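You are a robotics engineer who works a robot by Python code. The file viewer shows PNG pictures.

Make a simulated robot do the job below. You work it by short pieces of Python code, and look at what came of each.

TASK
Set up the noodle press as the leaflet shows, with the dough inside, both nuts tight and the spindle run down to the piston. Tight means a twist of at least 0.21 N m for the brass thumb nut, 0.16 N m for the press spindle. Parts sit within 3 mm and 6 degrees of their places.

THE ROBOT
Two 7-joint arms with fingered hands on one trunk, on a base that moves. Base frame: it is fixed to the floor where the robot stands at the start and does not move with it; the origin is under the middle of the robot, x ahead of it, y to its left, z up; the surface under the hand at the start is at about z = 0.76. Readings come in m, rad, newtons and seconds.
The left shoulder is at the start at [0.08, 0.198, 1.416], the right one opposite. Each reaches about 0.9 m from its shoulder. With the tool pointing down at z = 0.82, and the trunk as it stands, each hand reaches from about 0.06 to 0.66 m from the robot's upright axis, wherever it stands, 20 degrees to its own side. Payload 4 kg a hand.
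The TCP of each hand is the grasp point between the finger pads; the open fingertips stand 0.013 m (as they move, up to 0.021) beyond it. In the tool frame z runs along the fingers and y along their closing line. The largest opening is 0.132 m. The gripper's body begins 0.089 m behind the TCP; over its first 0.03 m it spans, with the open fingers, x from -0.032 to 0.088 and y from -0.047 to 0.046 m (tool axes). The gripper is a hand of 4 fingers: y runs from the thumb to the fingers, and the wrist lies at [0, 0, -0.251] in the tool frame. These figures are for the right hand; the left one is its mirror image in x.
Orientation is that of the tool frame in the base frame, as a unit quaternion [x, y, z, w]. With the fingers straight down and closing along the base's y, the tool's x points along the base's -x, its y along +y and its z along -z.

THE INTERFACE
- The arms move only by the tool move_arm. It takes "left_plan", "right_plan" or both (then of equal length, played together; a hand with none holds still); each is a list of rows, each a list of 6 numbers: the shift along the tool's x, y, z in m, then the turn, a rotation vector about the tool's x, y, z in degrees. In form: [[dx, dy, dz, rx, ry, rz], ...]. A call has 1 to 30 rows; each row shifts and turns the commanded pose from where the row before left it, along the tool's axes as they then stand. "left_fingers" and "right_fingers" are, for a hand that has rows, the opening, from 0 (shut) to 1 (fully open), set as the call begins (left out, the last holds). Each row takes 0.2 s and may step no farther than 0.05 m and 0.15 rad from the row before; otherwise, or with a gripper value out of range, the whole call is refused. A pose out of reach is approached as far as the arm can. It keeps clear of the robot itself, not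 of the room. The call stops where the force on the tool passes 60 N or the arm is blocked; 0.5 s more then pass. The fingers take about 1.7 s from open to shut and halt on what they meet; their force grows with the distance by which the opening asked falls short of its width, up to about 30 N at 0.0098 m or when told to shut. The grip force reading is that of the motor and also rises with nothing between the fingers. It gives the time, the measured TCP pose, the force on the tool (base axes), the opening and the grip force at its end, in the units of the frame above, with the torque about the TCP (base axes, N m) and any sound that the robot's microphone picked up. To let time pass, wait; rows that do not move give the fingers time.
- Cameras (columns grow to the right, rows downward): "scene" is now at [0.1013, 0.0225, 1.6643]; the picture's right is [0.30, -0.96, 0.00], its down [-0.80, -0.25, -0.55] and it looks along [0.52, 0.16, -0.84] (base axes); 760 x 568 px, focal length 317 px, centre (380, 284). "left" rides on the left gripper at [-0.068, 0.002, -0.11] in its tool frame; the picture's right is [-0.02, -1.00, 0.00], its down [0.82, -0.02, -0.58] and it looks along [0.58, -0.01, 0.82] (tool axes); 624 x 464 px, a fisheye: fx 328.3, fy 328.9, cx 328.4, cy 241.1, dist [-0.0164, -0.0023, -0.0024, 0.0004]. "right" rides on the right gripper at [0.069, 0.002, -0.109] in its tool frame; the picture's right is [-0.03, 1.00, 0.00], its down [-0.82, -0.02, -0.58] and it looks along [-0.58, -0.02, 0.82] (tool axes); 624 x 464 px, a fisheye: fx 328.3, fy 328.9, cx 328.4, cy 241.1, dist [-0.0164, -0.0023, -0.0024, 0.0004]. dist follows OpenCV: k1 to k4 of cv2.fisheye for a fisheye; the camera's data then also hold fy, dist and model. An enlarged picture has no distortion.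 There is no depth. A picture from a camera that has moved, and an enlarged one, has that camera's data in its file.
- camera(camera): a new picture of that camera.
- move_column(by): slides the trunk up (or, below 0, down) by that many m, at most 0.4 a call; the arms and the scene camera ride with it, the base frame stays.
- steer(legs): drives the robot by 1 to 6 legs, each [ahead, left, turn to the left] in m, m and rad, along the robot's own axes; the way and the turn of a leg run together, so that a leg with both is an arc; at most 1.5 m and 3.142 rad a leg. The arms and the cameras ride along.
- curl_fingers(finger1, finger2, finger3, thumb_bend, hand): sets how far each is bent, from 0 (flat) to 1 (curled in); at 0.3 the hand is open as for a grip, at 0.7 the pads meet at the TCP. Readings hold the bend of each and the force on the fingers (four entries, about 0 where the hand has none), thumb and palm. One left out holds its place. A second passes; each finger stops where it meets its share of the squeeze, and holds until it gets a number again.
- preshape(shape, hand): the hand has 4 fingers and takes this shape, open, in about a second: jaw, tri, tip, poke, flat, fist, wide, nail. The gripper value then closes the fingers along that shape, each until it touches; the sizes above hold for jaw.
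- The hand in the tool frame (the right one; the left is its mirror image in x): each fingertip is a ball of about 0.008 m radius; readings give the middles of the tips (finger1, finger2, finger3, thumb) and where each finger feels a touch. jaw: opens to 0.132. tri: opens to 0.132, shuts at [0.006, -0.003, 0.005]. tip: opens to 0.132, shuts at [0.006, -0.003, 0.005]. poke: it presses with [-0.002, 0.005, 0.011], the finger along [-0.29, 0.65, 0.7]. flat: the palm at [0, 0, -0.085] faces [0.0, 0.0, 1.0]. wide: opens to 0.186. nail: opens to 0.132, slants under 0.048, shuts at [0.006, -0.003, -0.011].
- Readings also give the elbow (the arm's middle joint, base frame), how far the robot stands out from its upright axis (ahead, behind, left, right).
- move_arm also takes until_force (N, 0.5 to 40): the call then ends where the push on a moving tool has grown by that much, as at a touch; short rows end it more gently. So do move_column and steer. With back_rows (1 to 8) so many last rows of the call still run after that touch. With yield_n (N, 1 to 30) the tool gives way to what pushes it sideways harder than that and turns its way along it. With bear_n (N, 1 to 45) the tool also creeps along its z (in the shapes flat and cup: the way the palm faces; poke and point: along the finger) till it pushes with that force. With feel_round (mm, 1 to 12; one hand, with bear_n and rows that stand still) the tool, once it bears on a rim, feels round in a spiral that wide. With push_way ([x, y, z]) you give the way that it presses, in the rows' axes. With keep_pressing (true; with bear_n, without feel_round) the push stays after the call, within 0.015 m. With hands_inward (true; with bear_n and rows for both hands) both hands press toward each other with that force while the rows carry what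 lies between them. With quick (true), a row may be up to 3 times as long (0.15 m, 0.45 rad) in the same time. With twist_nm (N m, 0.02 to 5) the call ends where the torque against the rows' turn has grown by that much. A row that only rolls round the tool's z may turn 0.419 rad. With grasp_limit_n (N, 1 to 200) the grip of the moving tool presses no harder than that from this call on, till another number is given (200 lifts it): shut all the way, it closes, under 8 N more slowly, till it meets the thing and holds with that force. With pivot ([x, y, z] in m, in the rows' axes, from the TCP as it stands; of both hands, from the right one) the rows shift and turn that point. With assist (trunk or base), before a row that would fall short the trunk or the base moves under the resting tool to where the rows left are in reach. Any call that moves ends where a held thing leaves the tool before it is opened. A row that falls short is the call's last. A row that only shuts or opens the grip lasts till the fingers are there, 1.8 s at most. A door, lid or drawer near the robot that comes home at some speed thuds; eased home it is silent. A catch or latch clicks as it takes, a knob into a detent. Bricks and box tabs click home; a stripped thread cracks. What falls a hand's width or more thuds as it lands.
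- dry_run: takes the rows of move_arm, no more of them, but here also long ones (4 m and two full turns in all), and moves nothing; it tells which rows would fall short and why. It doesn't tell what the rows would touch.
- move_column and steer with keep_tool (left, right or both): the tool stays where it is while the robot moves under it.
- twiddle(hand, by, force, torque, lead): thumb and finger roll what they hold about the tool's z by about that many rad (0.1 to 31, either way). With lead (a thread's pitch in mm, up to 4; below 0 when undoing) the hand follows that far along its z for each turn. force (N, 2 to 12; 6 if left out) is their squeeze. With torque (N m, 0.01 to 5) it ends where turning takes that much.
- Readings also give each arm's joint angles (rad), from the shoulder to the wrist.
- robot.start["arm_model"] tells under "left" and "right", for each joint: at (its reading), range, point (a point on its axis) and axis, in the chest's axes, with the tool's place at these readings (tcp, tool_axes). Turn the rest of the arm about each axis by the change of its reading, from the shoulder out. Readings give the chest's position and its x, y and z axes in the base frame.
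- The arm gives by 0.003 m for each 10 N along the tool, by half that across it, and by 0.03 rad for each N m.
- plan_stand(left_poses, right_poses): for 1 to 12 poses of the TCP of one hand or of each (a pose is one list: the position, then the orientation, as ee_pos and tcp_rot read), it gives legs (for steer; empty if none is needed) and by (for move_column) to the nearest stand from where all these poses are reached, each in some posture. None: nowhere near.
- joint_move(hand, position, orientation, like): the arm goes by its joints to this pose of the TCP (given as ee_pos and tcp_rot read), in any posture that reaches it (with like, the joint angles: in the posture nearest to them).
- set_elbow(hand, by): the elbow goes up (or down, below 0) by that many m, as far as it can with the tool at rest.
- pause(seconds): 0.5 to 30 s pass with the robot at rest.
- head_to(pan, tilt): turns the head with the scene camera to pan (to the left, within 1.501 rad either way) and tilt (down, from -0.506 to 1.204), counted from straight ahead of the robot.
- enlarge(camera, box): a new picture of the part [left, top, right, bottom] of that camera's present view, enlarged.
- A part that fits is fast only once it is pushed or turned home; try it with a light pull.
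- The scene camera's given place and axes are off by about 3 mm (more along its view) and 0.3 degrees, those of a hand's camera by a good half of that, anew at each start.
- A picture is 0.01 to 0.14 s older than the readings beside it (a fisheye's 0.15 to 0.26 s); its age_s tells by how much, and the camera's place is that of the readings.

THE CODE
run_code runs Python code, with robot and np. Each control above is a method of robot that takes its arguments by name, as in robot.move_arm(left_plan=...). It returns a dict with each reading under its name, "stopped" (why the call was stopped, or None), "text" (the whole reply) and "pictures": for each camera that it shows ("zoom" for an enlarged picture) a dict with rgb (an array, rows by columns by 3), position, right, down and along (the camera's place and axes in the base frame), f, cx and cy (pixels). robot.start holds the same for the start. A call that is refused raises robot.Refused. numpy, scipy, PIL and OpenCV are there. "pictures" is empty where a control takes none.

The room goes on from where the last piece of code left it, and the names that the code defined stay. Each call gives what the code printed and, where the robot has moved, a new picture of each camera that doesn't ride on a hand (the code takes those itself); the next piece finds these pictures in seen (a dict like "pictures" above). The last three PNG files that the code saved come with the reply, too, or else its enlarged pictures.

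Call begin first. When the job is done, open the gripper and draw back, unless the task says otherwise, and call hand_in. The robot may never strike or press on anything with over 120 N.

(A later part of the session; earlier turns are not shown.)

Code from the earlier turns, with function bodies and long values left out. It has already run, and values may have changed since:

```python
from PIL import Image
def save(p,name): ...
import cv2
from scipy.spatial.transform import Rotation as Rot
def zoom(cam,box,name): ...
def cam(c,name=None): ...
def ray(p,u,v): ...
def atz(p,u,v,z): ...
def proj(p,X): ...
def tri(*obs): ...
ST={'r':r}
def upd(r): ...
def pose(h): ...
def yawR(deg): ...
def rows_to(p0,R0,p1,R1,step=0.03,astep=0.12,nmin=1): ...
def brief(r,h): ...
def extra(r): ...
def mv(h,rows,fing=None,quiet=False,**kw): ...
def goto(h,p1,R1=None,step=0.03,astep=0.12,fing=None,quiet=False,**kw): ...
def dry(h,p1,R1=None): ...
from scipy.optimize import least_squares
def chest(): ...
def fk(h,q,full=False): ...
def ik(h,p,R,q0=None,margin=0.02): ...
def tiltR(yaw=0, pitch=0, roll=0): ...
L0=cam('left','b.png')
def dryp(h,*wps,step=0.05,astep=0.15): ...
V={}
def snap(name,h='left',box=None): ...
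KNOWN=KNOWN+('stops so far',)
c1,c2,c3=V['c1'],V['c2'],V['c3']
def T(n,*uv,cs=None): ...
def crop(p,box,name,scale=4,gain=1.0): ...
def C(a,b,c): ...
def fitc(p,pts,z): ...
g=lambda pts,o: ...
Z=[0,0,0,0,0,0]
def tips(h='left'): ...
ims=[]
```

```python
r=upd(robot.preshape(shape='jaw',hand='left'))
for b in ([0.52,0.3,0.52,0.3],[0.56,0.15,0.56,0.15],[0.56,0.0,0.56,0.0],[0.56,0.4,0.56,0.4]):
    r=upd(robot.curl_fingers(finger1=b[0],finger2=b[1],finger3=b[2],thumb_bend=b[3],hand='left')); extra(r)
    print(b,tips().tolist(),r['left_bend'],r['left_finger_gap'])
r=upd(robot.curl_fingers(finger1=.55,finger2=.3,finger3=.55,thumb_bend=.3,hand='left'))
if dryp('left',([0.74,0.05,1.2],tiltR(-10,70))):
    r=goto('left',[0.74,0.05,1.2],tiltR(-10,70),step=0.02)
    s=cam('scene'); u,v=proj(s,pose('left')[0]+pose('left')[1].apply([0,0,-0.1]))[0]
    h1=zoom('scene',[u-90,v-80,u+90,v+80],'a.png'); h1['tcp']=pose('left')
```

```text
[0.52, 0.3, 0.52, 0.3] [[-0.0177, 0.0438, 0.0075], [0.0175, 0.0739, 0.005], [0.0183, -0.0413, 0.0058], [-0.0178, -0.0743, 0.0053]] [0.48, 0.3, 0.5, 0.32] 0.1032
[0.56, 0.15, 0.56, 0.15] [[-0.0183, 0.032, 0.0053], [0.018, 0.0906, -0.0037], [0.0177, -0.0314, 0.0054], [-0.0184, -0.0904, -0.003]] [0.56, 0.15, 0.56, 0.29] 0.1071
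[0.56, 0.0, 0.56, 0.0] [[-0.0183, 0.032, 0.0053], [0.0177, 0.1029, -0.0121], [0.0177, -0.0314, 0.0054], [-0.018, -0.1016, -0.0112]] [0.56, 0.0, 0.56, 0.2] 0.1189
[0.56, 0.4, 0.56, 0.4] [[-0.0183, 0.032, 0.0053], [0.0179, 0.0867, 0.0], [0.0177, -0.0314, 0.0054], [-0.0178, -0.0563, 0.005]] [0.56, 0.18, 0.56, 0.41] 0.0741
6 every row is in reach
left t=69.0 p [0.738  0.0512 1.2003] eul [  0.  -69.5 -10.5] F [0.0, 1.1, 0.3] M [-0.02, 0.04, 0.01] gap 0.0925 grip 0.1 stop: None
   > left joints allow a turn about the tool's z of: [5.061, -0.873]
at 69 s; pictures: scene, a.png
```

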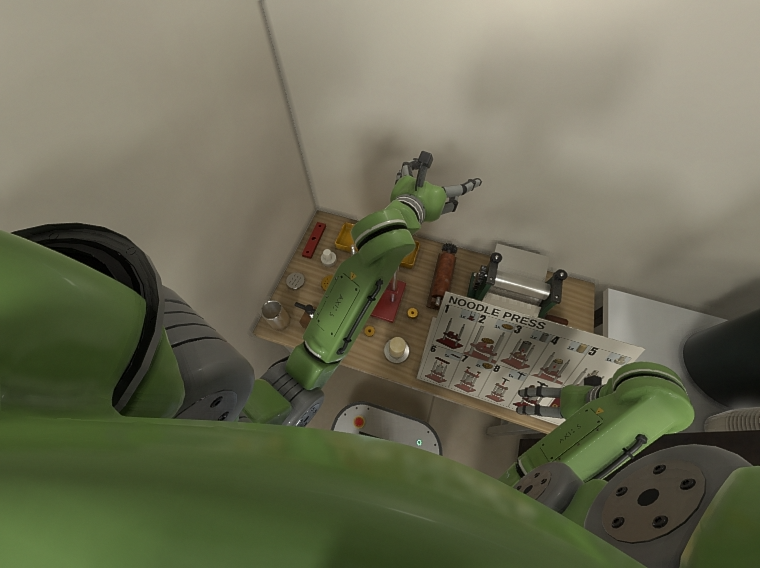

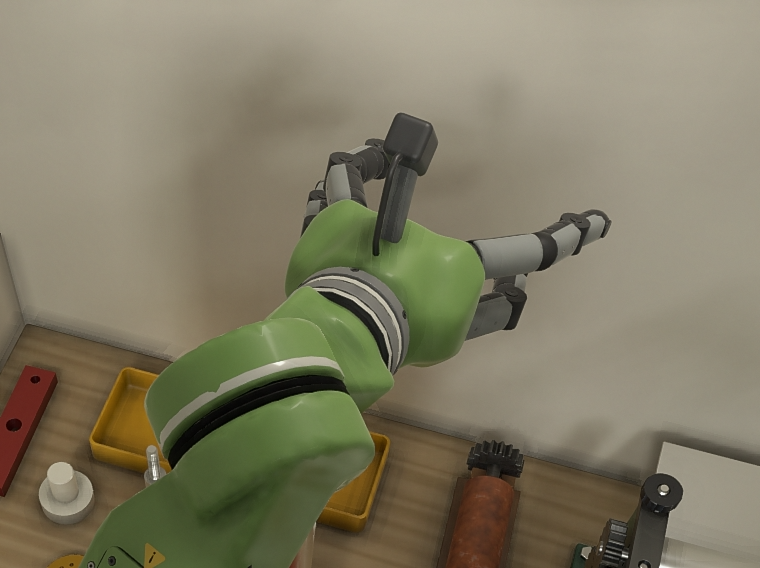

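```python
r=upd(robot.preshape(shape='jaw',hand='left'))
r=goto('left',[0.66,0.25,1.08],tiltR(0,15),step=0.02,fing=0.45)
r=goto('left',[0.66,0.32,1.04],tiltR(0,0),step=0.02)
print(r['stands out'],r['left_joint angles'])
dryp('left',([0.66,0.32,0.92],tiltR(0,0)),([0.66,0.32,0.92],tiltR(-121,0)))
def zoomat(name,X,half=60,h='left'):
    upd(robot.pause(seconds=0.5))
    p=cam(h); u,v=proj(p,X)[0]
    u=np.clip(u,half,624-half); v=np.clip(v,half,464-half)
    z=zoom(h,[u-half,v-half,u+half,v+half],name+'.png'); z['tcp']=pose(h); z['full']=p; V[name]=z
    print(name,'expected at',proj(z,X)[0]); return z
r=goto('left',[0.69,0.32,0.92],tiltR(0,0),step=0.02)
zoomat('d1',[0.644,0.306,0.765],80)
```

```text
left t=73.0 p [0.6611 0.249  1.0788] eul [ -0.2 -15.3  -0.2] F [-0.6, 0.6, -0.3] M [-0.02, 0.0, -0.01] gap 0.0587 grip 0.0 stop: None
   > left joints allow a turn about the tool's z of: [5.76, -0.698]
left t=74.6 p [0.6601 0.3205 1.0391] eul [0.1 0.2 0.1] F [-0.5, 0.5, -0.4] M [-0.02, -0.02, -0.02] gap 0.0588 grip 0.1 stop: None
   > left joints allow a turn about the tool's z of: [5.585, -0.873]
[0.593, 0.275, 0.389, 0.403] [0.286, -0.127, 1.129, 0.969, 1.054, -2.592, 2.346]
18 every row is in reach
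left t=76.6 p [0.6907 0.3201 0.9199] eul [-0.3 -0.1  0.1] F [0.4, 0.2, 0.2] M [0.02, 0.02, -0.01] gap 0.0588 grip 0.0 stop: None
   > left joints allow a turn about the tool's z of: [5.061, -1.047]
d1 expected at [305.0257 338.84  ]
at 77 s; pictures: scene, d1.png
```

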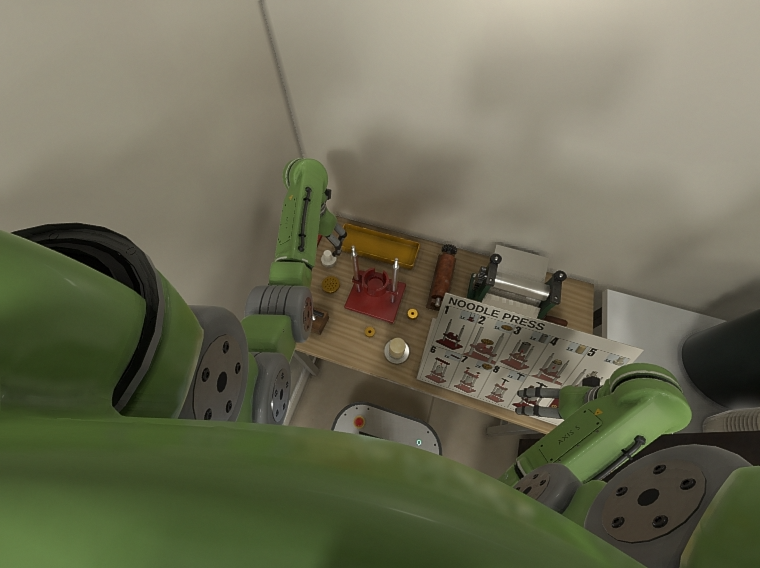

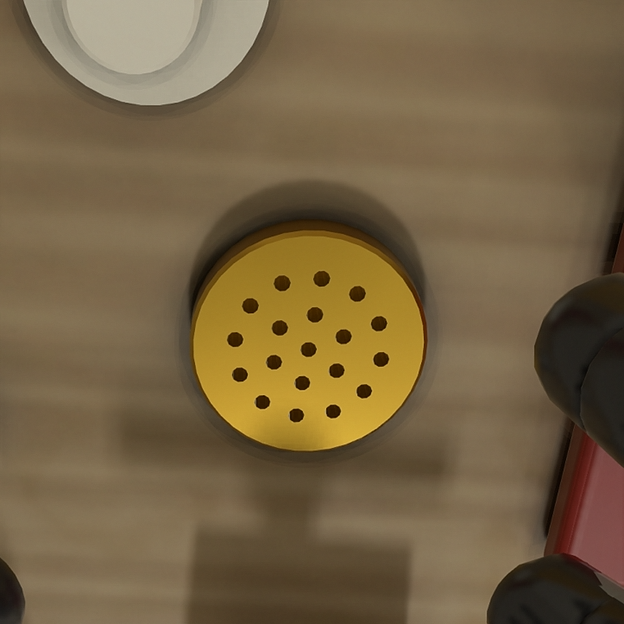

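```python
def goyaw(h,p,yaw,pitch=0,**kw):
    # turn by way of the present unwrapped yaw
    y0=ST.get('yaw'+h,0.0); p0,R0=pose(h); p=np.array(p,float)
    n=int(max(1,np.ceil(abs(yaw-y0)/90)))
    for i in range(1,n+1):
        r=goto(h,p0+(p-p0)*i/n,tiltR(y0+(yaw-y0)*i/n,pitch),quiet=(i<n),**kw)
        ST['yaw'+h]=y0+(yaw-y0)*i/n
        if r['stopped']: break
    return r
KNOWN=KNOWN+('left joints allow','right joints allow')
D=[0.644,0.306,0.767]
r=goyaw('left',[0.66,0.335,0.93],-60,step=0.02); zoomat('d2',D,70)
r=goyaw('left',[0.65,0.335,0.93],-121,step=0.02); zoomat('d3',D,70)
r=goyaw('left',[0.64,0.335,0.93],-190,step=0.02); zoomat('d4',D,70)
r=goyaw('left',[0.65,0.32,0.93],-260,step=0.02); zoomat('d5',D,70)
Image.fromarray(np.vstack([np.hstack([V['d2']['rgb'],V['d3']['rgb']]),np.hstack([V['d4']['rgb'],V['d5']['rgb']])]).astype('uint8')).save('a.png')
```

```text
left t=79.4 p [0.6588 0.3346 0.9302] eul [  0.3  -0.2 -60. ] F [0.5, -0.3, -0.6] M [0.03, 0.0, -0.02] gap 0.0588 grip 0.0 stop: None
d2 expected at [290.4618 360.954 ]
left t=82.0 p [0.6483 0.3354 0.9299] eul [  -0.2   -0.  -121.2] F [0.4, -0.6, -0.4] M [0.01, -0.03, 0.0] gap 0.0588 grip 0.1 stop: None
d3 expected at [320.224  361.2094]
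left t=85.1 p [0.6402 0.3337 0.9304] eul [ -0.1  -0.2 170.1] F [0.3, 0.0, 0.7] M [0.0, -0.02, 0.0] gap 0.0588 grip 0.0 stop: None
d4 expected at [333.5448 354.2486]
left t=88.3 p [0.6517 0.3205 0.9303] eul [-0.1  0.1 99.5] F [0.7, 0.0, 0.0] M [-0.04, 0.02, 0.0] gap 0.0588 grip 0.1 stop: None
d5 expected at [321.2555 348.5326]
at 89 s; pictures: scene, d4.png, d5.png, a.png
```

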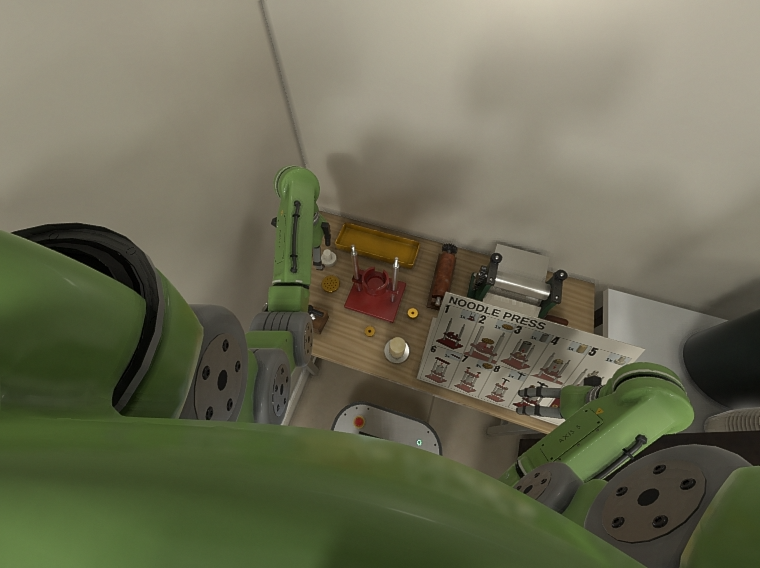

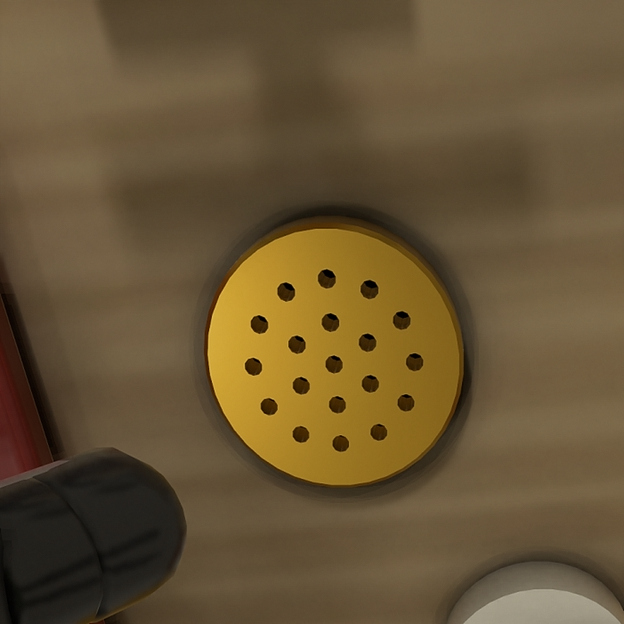

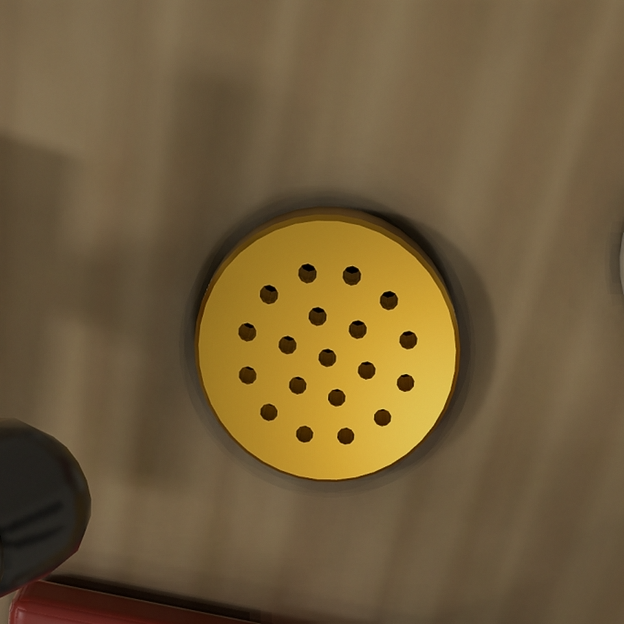

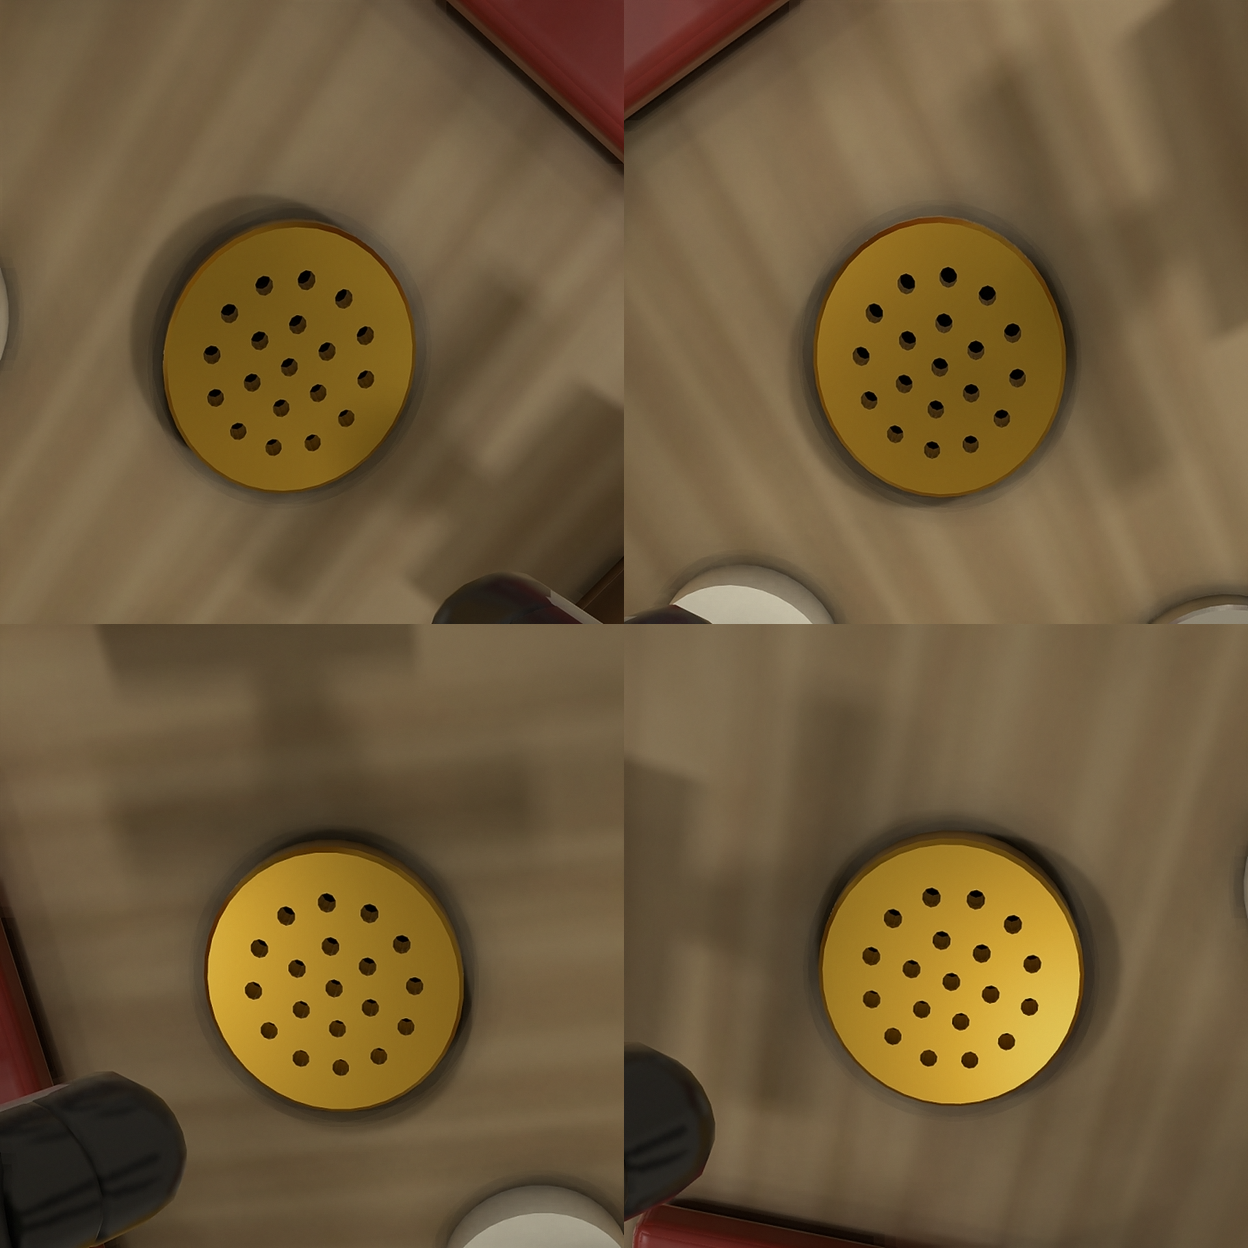

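```python
OBS={'die':[('d1',308.5,349.5),('d2',289.5,367),('d3',315.5,367),('d4',334,364.5),('d5',327.5,357.5),('c1',25,261),('c2',82.5,372),('c3',76.5,287.5)],
'tipL':[('c1',66.5,373),('c2',99,239),('c3',105,496)],
'tipR':[('c1',549,393.5),('c2',541.5,265),('c3',515.5,512)],
'shL':[('c1',103.5,342),('c2',136.5,276),('c3',137,439.5)],
'shR':[('c1',517,360),('c2',505,297),('c3',486.5,452)],
'nut1':[('c1',347,483.5),('c2',351,564.5),('c3',345.5,481.5)],
'nut2':[('c1',556,316.5),('c2',526,420.5),('c3',519.5,333)]}
CAL={'left':np.zeros(6),'right':np.zeros(6)}
def corr(p,c=None,h='left'):
    if c is None: c=CAL[h]
    Rt=p['tcp'][1]; q=dict(p); dR=Rot.from_rotvec(Rt.apply(c[3:]))
    q['position']=np.array(p['position'])+Rt.apply(c[:3])
    for k in ('right','down','along'): q[k]=dR.apply(np.array(p[k]))
    return q
def bundle():
    names=list(OBS); X0=np.array([tri(*[(V[k],u,v) for k,u,v in OBS[n]])[0] for n in names])
    def f(x):
        c=x[:6];X=x[6:].reshape(-1,3);res=list(c[:3]/0.0018)+list(c[3:]/0.003)
        Q={k:corr(V[k],c) for n in names for k,_,_ in OBS[n]}
        for n,P in zip(names,X):
            for k,u,v in OBS[n]:
                o,d=ray(Q[k],u,v); e=(P-o)-d*((P-o)@d); res+=list(e/0.0005)
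        return np.array(res)
    s=least_squares(f,np.r_[np.zeros(6),X0.ravel()],x_scale=0.001)
    cov=np.linalg.inv(s.jac.T@s.jac)
    print('cal',s.x[:6]*1000,'sd',np.sqrt(np.diag(cov))[:6]*1000)
    CAL['left']=s.x[:6]
    for n in names: print(n,tri(*[(corr(V[k]),u,v) for k,u,v in OBS[n]]))
bundle()
```

```text
cal [-1.3277  0.5012 -2.4361  1.5728  0.0891  2.9096] sd [0.6222 0.6882 1.1913 2.0653 2.007  1.5098]
die (array([0.6446, 0.3057, 0.7708]), [0.64, 0.4, 0.68, 0.2, 0.55, 0.25, 0.5, 0.37])
tipL (array([0.6481, 0.2111, 1.0198]), [0.41, 0.25, 0.19])
tipR (array([0.6443, 0.099 , 1.0195]), [0.78, 0.12, 0.67])
shL (array([0.6481, 0.2114, 0.9854]), [0.24, 0.2, 0.07])
shR (array([0.6444, 0.099 , 0.9845]), [0.47, 0.19, 0.6])
nut1 (array([0.5275, 0.1374, 0.7756]), [0.57, 0.07, 0.49])
nut2 (array([0.6199, 0.0296, 0.7732]), [0.32, 0.05, 0.31])
at 89 s; pictures: none, as the robot has not moved
```

```python
YD=-121.3
r=goyaw('left',[0.6446,0.315,0.93],YD,step=0.02,fing=0.52)
r=goto('left',[0.6446,0.3057,0.86],tiltR(YD),step=0.015)
print(r['left_joint angles'])
s=cam('scene'); u,v=proj(s,[0.645,0.27,0.95])[0]; zoom('scene',[u-70,v-70,u+70,v+70],'a.png')
cam('left','b.png')
```

```text
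left t=93.9 p [0.6458 0.3155 0.9292] eul [  -0.1    0.1 -121.2] F [-0.6, -0.3, 0.3] M [0.03, 0.02, -0.02] gap 0.068 grip 0.0 stop: None
left t=95.3 p [0.6458 0.3055 0.8603] eul [   0.4   -0.1 -121.3] F [0.1, -0.1, -1.3] M [0.02, 0.03, 0.01] gap 0.068 grip 0.0 stop: None
[0.269, 0.009, 0.445, 1.19, 0.674, -2.009, -0.147]
at 95 s; pictures: scene, a.png, b.png
```

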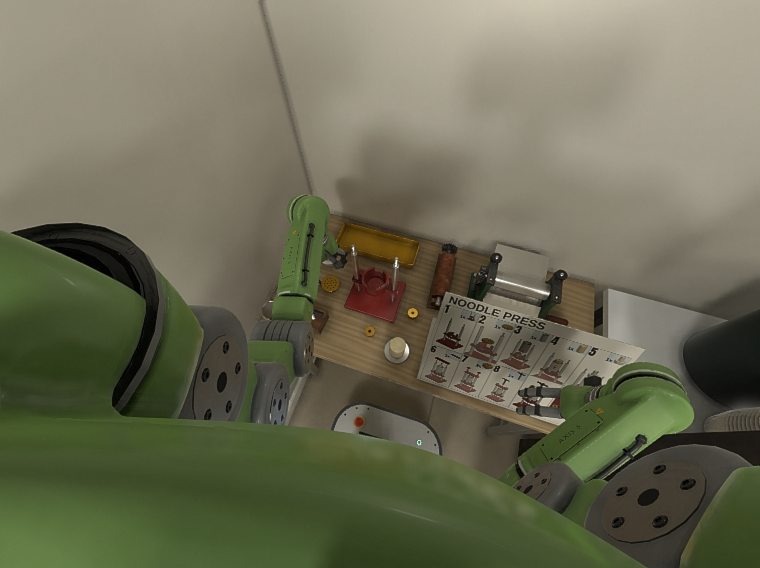

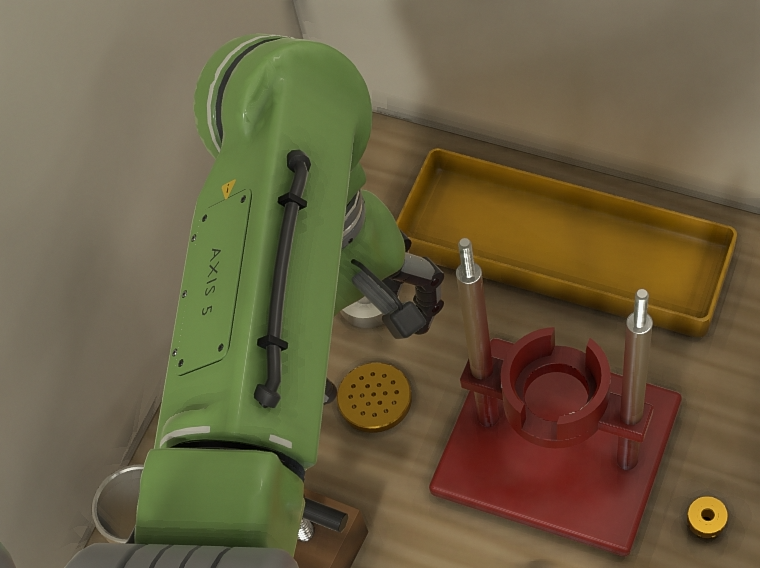

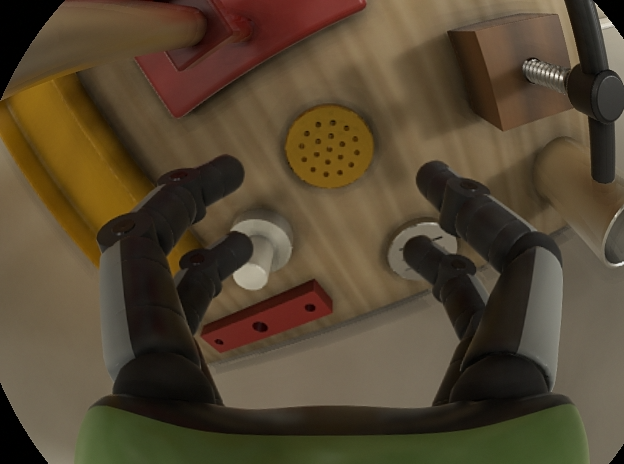

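```python
r=goto('left',[0.6446,0.3057,0.79],tiltR(YD),step=0.01,until_force=5)
cam('left','a.png')
r=goto('left',[0.6446,0.3057,0.765],tiltR(YD),step=0.002,until_force=3)
cam('left','b.png'); print(r['left_finger forces'],tips())
```

```text
left t=98.5 p [0.6431 0.3051 0.7884] eul [   0.1    0.2 -121.4] F [0.3, -0.4, 0.0] M [0.01, 0.02, 0.0] gap 0.068 grip 0.0 stop: None
left t=101.0 p [0.6446 0.305  0.7753] eul [   0.1    0.2 -121.4] F [-0.3, 0.4, -0.2] M [-0.01, 0.0, 0.02] gap 0.0682 grip 0.0 stop: stopped in row 10 (left hand): the force on the tool changed by as much as was asked; the commanded pose now lies on the row's line, as far along as the tool got
   > stopped in row 10 (left hand): the force on the tool changed by as much as was asked; the commanded pose now lies on the row's line, as far along as the tool got
[0.2, 0.1, 0.1, 0.1, 0.0, 0.0] [[-0.0182  0.0422  0.005 ]
 [ 0.0181  0.0418  0.0055]
 [ 0.0176 -0.0427  0.005 ]
 [-0.0179 -0.0419  0.005 ]]
at 101 s; pictures: scene, a.png, b.png
```

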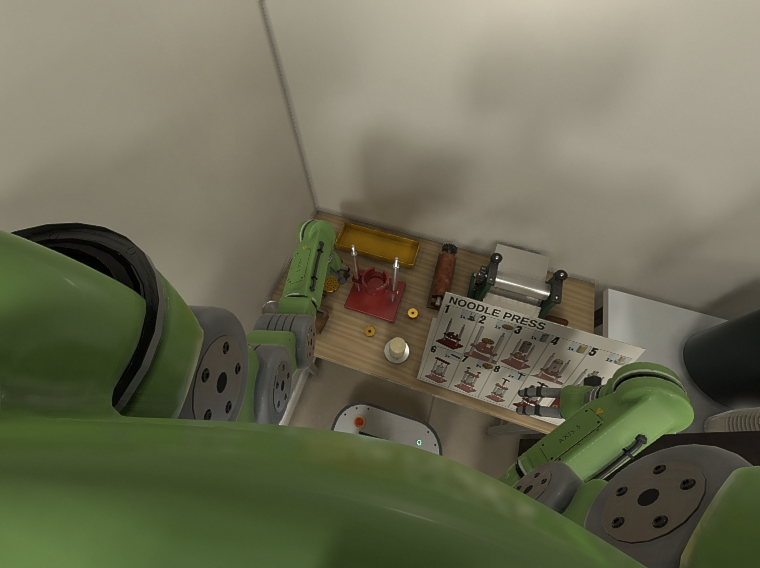

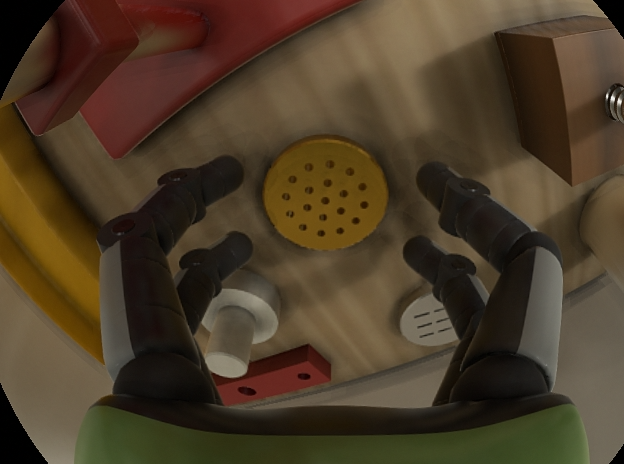

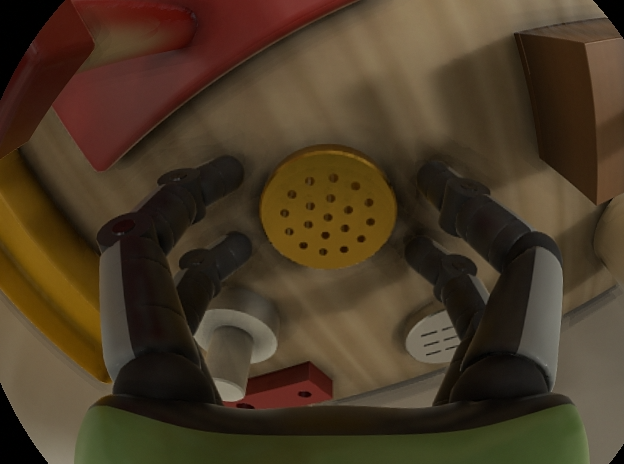

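```python
r=mv('left',[[0,0,0.0008,0,0,0],Z,Z])
print(r['left_finger forces'])
r=mv('left',[Z]*8,0.0,grasp_limit_n=8)
print(r['left_finger forces'],tips(),r['left_bend'])
print([l for l in r['text'].split('\n') if 'touch' in l])
snap('a',box=[220,110,440,300])
```

```text
left t=101.8 p [0.6439 0.3058 0.7742] eul [   0.1    0.2 -121.4] F [-1.1, -0.9, 4.5] M [-0.03, -0.03, -0.05] gap 0.0682 grip 0.0 stop: None
[1.8, 0.4, 1.5, 0.1, 0.0, 0.0]
left t=104.6 p [0.6441 0.3057 0.7738] eul [  -0.2   -0.1 -121.3] F [1.3, 0.7, 3.0] M [0.02, -0.07, 0.01] gap 0.0436 grip 7.6 stop: None
[7.4, 8.0, 7.7, 0.0, 5.8, 0.0] [[-0.0181  0.0304  0.0041]
 [ 0.0181  0.029   0.005 ]
 [ 0.0178 -0.0282  0.005 ]
 [-0.0193 -0.0293  0.0047]] [0.57, 0.58, 0.58, 0.57]
['left_touch: [[-0.0161, 0.0242, 0.0054], [0.0159, 0.025, 0.0076], [0.0156, -0.0239, 0.0053], [-0.0153, -0.025, 0.0054]]']
at 105 s; pictures: scene, a.png
```

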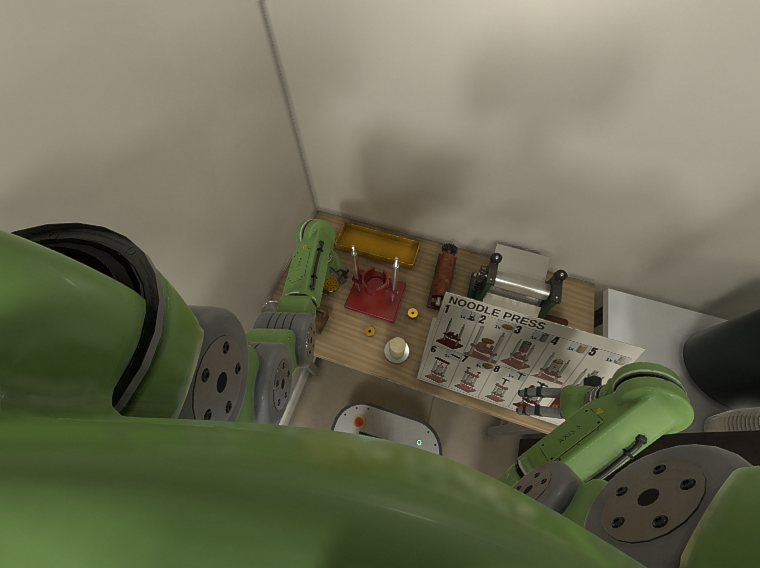

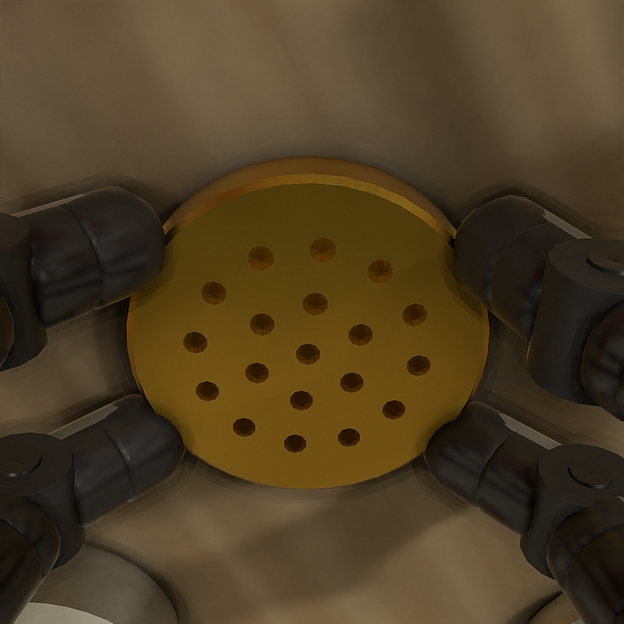

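```python
def fingers(h='left'):
    r=ST['r']; print(' forces',r[h+'_finger forces'],'bend',r[h+'_bend'],'tips',np.array(r[h+'_fingertips']).tolist(),'touch',r.get(h+'_touch'))
r=upd(robot.curl_fingers(finger1=0.42,finger3=0.42,hand='left')); brief(r,'left'); extra(r); fingers()
snap('a',box=[220,110,440,300])
r=mv('left',[[0,0,-0.002,0,0,0]]*4+[Z]*3); fingers()
snap('b',box=[220,110,440,300])
```

```text
left t=106.4 p [0.6439 0.3054 0.7738] eul [  -0.2   -0.1 -121.3] F [-0.4, 1.1, 3.0] M [-0.01, -0.02, -0.02] gap 0.055 grip 8.2 stop: None
 forces [0.6, 8.4, 0.3, 0.1, 7.1, 0.0] bend [0.5, 0.58, 0.5, 0.57] tips [[-0.0179, 0.0403, 0.0054], [0.0183, 0.0281, 0.0058], [0.0184, -0.0405, 0.0057], [-0.0193, -0.0293, 0.0047]] touch [[-0.0164, 0.0422, 0.0138], [0.0162, 0.0239, 0.006], [0.0207, -0.042, 0.0137], [-0.0149, -0.0245, 0.0054]]
left t=108.3 p [0.6424 0.3069 0.7804] eul [  -0.2   -0.1 -121.3] F [1.3, 0.9, -2.4] M [-0.02, -0.01, 0.0] gap 0.0646 grip 6.9 stop: None
 forces [0.1, 6.8, 0.0, 0.1, 6.6, 0.1] bend [0.44, 0.58, 0.44, 0.57] tips [[-0.0178, 0.0513, 0.0051], [0.0183, 0.0281, 0.0058], [0.0182, -0.0508, 0.0047], [-0.0193, -0.0293, 0.0047]] touch [None, [0.0145, 0.0241, 0.0053], None, [-0.0155, -0.0249, 0.0057]]
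at 109 s; pictures: scene, a.png, b.png
```

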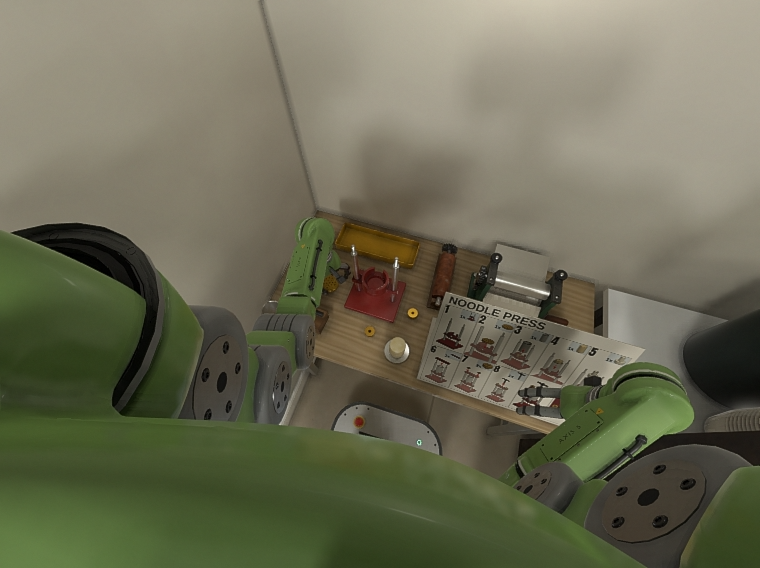

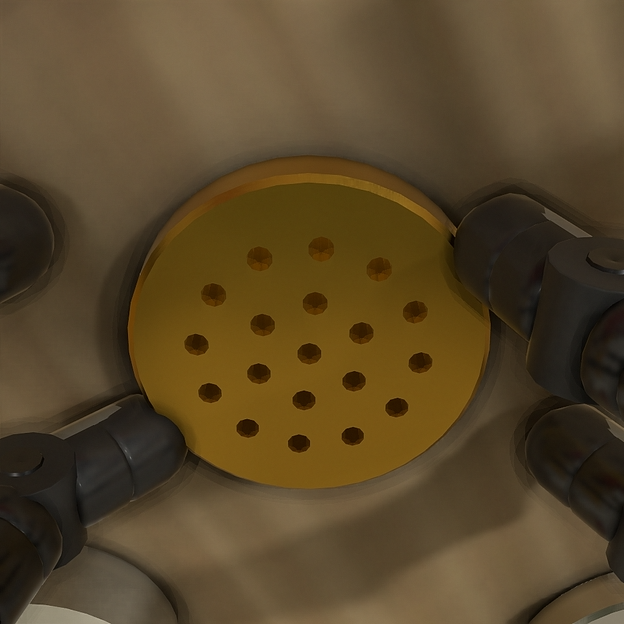

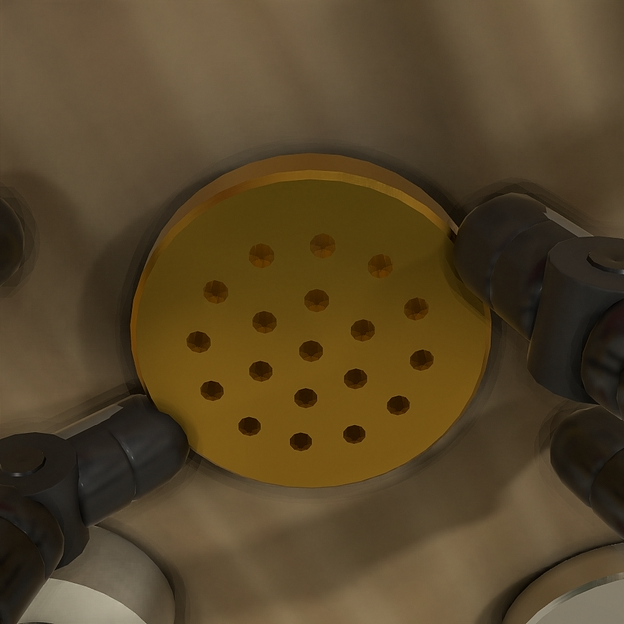

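```python
def holes(p):
    im=np.asarray(p['rgb']).astype(np.uint8); hsv=cv2.cvtColor(im,cv2.COLOR_RGB2HSV)
    m=((hsv[...,1]>190)&(hsv[...,0]>12)&(hsv[...,0]<32)).astype(np.uint8)
    n,l,st,ce=cv2.connectedComponentsWithStats(m); i=1+np.argmax(st[1:,4]); return ce[i],st[i]
print(holes(V['b']))
r=upd(robot.pause(seconds=12)); fingers(); print(r['left_wrist_force'])
snap('a',box=[220,110,440,300]); print(holes(V['a']))
```

```text
(array([308.7193, 325.5253]), array([  129,   155,   364,   332, 88774], dtype=int32))
 forces [0.1, 6.8, 0.0, 0.0, 6.6, 0.0] bend [0.44, 0.58, 0.44, 0.57] tips [[-0.0178, 0.0513, 0.0051], [0.0183, 0.0281, 0.0058], [0.0182, -0.0508, 0.0047], [-0.0193, -0.0293, 0.0047]] touch [None, [0.0149, 0.0239, 0.0052], None, [-0.0149, -0.0248, 0.0062]]
[1.0, -0.2, -2.9]
(array([308.8596, 325.0554]), array([  129,   155,   376,   331, 89153], dtype=int32))
at 121 s; pictures: scene, a.png
```

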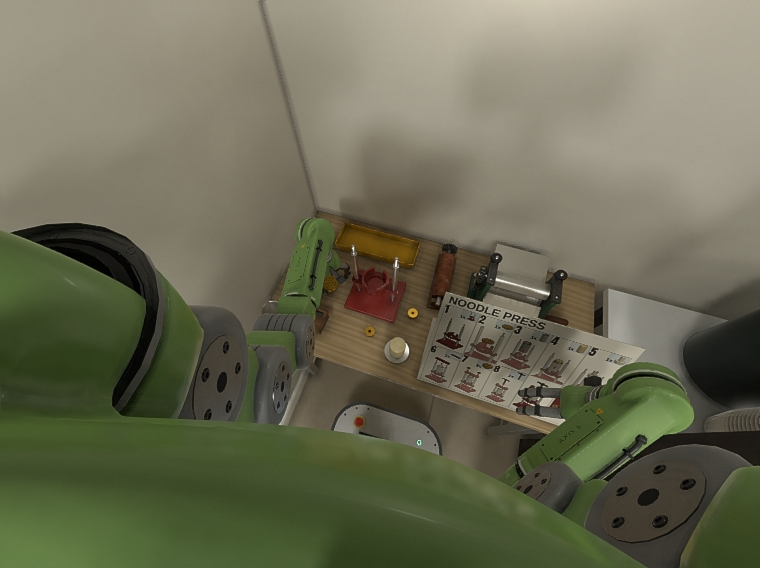

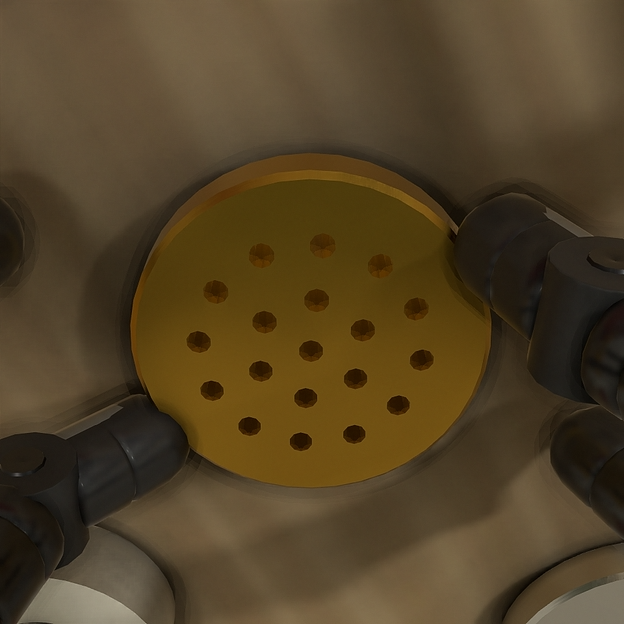

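```python
def intool(p,u,v,zt,h='left'):
    q=corr(p,h=h);o,d=ray(q,u,v);P,R=p['tcp'];o=R.inv().apply(o-P);d=R.inv().apply(d);return o+d*(zt-o[2])/d[2]
print('die in tool',intool(V['a'],310.5,351,0.0038))
CUP=np.array([0.6462,0.1552])
if dryp('left',([0.644,0.31,1.05],tiltR(YD)),([*CUP,1.05],tiltR(YD)),([*CUP,0.865],tiltR(YD))):
    r=goto('left',[0.644,0.31,0.85],tiltR(YD),step=0.008)
    r=goto('left',[0.644,0.31,1.05],tiltR(YD),step=0.012); fingers()
    if not r['stopped'] and r['left_ee_pos'][2]>1.045:
        r=goto('left',[*CUP,1.05],tiltR(YD),step=0.012); fingers()
    print(r['left_joint angles'])
    snap('e1',box=[170,0,490,300]); cam('left','b.png')
```

```text
die in tool [-0.0002  0.0008  0.0038]
14 every row is in reach
left t=122.3 p [0.6451 0.3066 0.7916] eul [  -0.4   -0.2 -121.3] F [0.4, -0.6, -0.5] M [0.01, 0.02, -0.02] gap 0.059 grip 0.0 stop: stopped in row 3 (left hand): the held thing left the tool; the commanded pose is now the measured one
   > stopped in row 3 (left hand): the held thing left the tool; the commanded pose is now the measured one
left t=127.2 p [0.6415 0.3115 1.0497] eul [  -0.1    0.1 -121.3] F [-0.1, 0.2, -0.8] M [0.01, -0.02, -0.03] gap 0.059 grip 0.1 stop: None
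 forces [0.1, 0.0, 0.0, 0.1, 0.0, 0.1] bend [0.42, 0.66, 0.42, 0.6] tips [[-0.0184, 0.0537, 0.005], [0.0183, 0.0156, 0.0021], [0.0175, -0.0543, 0.0052], [-0.0191, -0.021, 0.0028]] touch None
left t=130.5 p [0.6445 0.1545 1.0501] eul [   0.4    0.2 -121.4] F [0.2, -0.3, 0.0] M [0.0, 0.05, -0.01] gap 0.059 grip 0.0 stop: None
 forces [0.1, 0.0, 0.1, 0.0, 0.0, 0.0] bend [0.42, 0.66, 0.42, 0.6] tips [[-0.0184, 0.0537, 0.005], [0.0183, 0.0156, 0.0021], [0.0175, -0.0543, 0.0052], [-0.0191, -0.021, 0.0028]] touch None
[-0.105, -0.358, 1.422, 0.888, 1.007, -2.529, 0.564]
at 131 s; pictures: scene, e1.png, b.png
```

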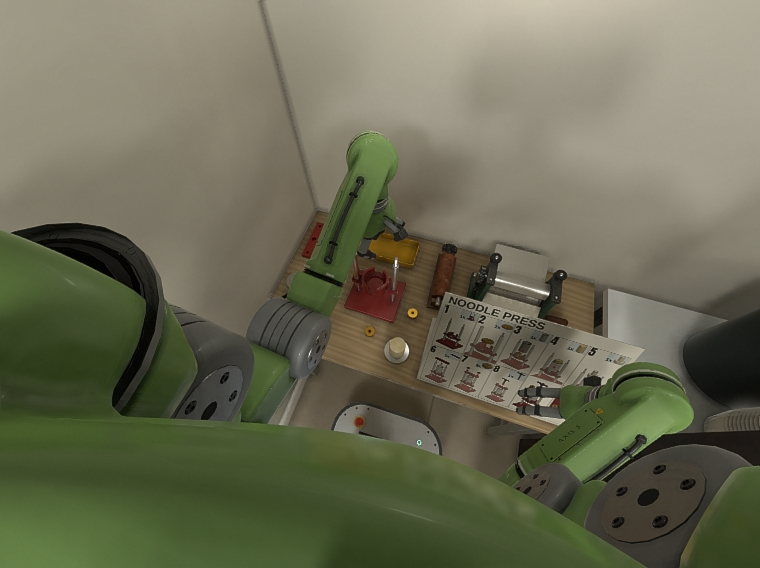

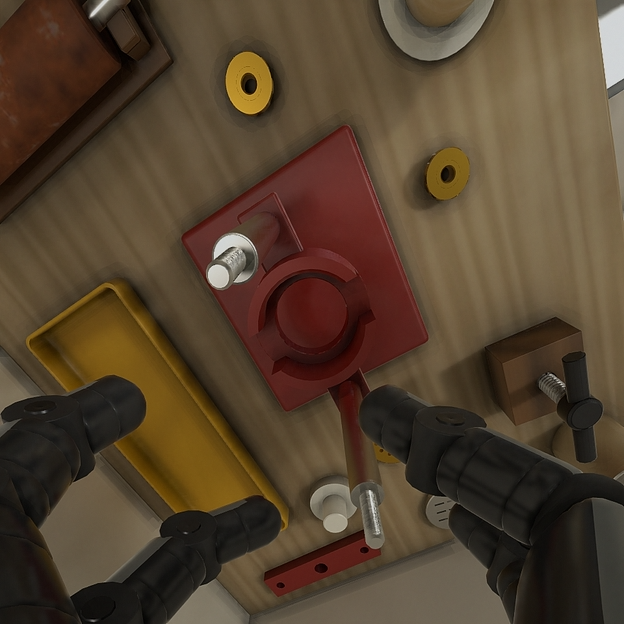

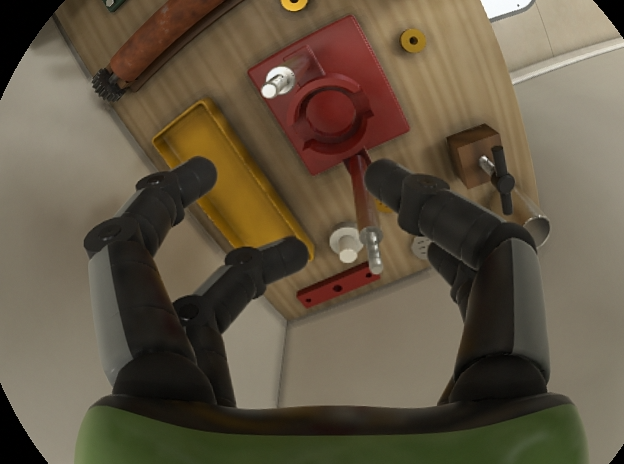

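```python
class Stop(Exception): pass
_goto=goto
def go(h,p1,R1=None,**kw):
    r=_goto(h,p1,R1,**kw)
    if r['stopped'] or 'out of reach' in r['text']: raise Stop(r['stopped'] or 'reach')
    return r
e1=V['e1']
print('tipR',tri((corr(e1),217.5,277),*[(corr(V[k]),u,v) for k,u,v in OBS['tipR']]))
r=upd(robot.preshape(shape='jaw',hand='left'))
r=go('left',[0.645,0.32,1.05],tiltR(YD),step=0.025,fing=0.52)
r=go('left',[0.645,0.315,0.90],tiltR(YD),step=0.02)
zoomat('d6',[0.6446,0.3057,0.770],80); cam('left','b.png')
```

```text
tipR (array([0.6447, 0.0992, 1.0203]), [0.71, 0.87, 0.54, 0.65])
left t=134.1 p [0.6473 0.3197 1.0497] eul [  -0.1   -0.4 -121.4] F [0.8, 0.5, 0.4] M [0.0, 0.01, 0.0] gap 0.0685 grip 0.0 stop: None
left t=136.7 p [0.6456 0.3158 0.9018] eul [  -0.1    0.3 -120.8] F [-0.7, 0.4, -0.2] M [-0.01, 0.02, 0.0] gap 0.0685 grip 0.0 stop: None
d6 expected at [318.6944 357.7685]
at 137 s; pictures: scene, d6.png, b.png
```

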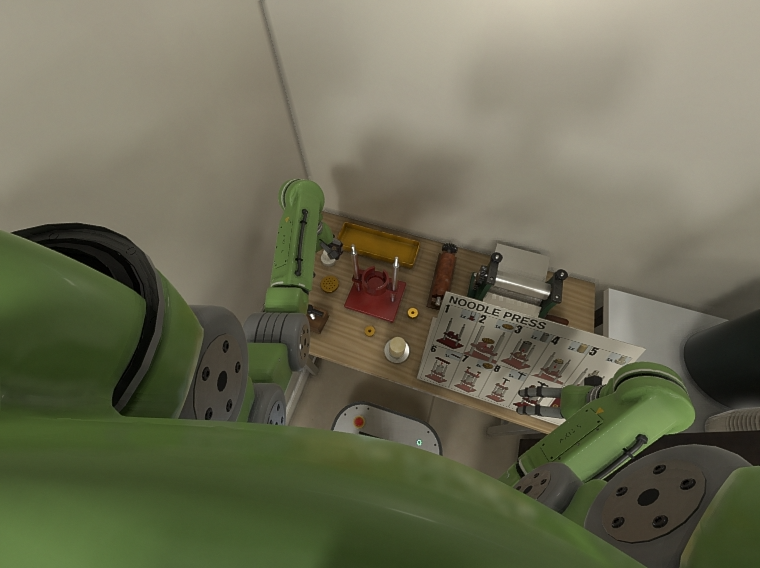

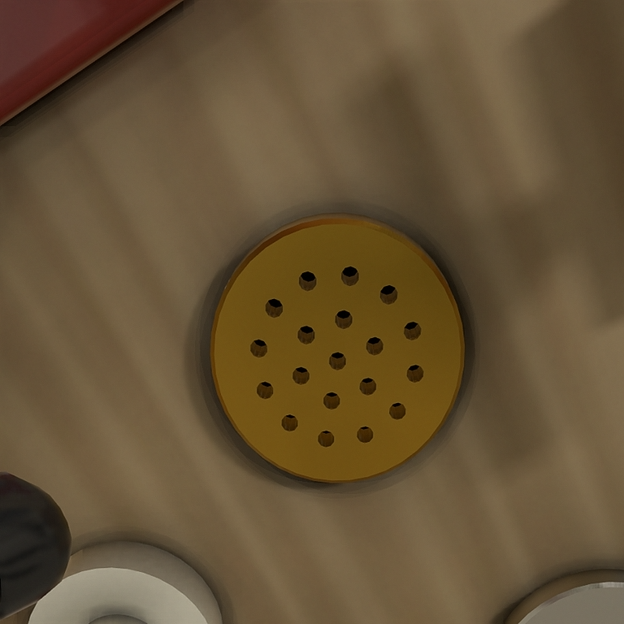

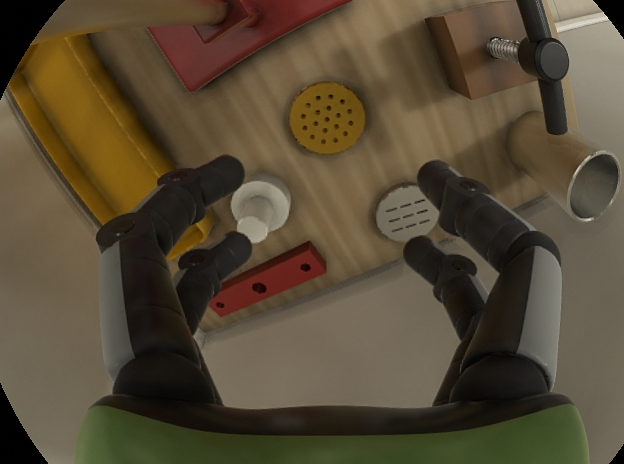

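```python
DIE=atz(corr(V['d6']),337.5,361,0.7702); print(DIE)
r=upd(robot.preshape(shape='nail',hand='left'))
for f in (0.42,0.385,0.35,0.32):
    r=mv('left',[Z]*4,f,quiet=True,grasp_limit_n=200); print(f,r['left_finger_gap'],tips().tolist())
snap('a',box=[180,120,480,320])
```

```text
[0.6411 0.3076 0.7702]
0.42 0.055 [[-0.0183, 0.0355, -0.0061], [0.0185, 0.0352, -0.0065], [0.0188, -0.0362, -0.0055], [-0.0188, -0.0363, -0.0064]]
0.385 0.0505 [[-0.0181, 0.0329, -0.0087], [0.0182, 0.0329, -0.0092], [0.0172, -0.0334, -0.0082], [-0.0189, -0.0334, -0.0097]]
0.35 0.0444 [[-0.0181, 0.031, -0.0112], [0.0186, 0.0308, -0.0111], [0.0188, -0.0315, -0.0106], [-0.0181, -0.031, -0.0109]]
0.32 0.0421 [[-0.018, 0.0288, -0.0108], [0.0183, 0.0289, -0.0106], [0.0178, -0.03, -0.0117], [-0.0178, -0.0284, -0.0101]]
at 144 s; pictures: scene, a.png
```

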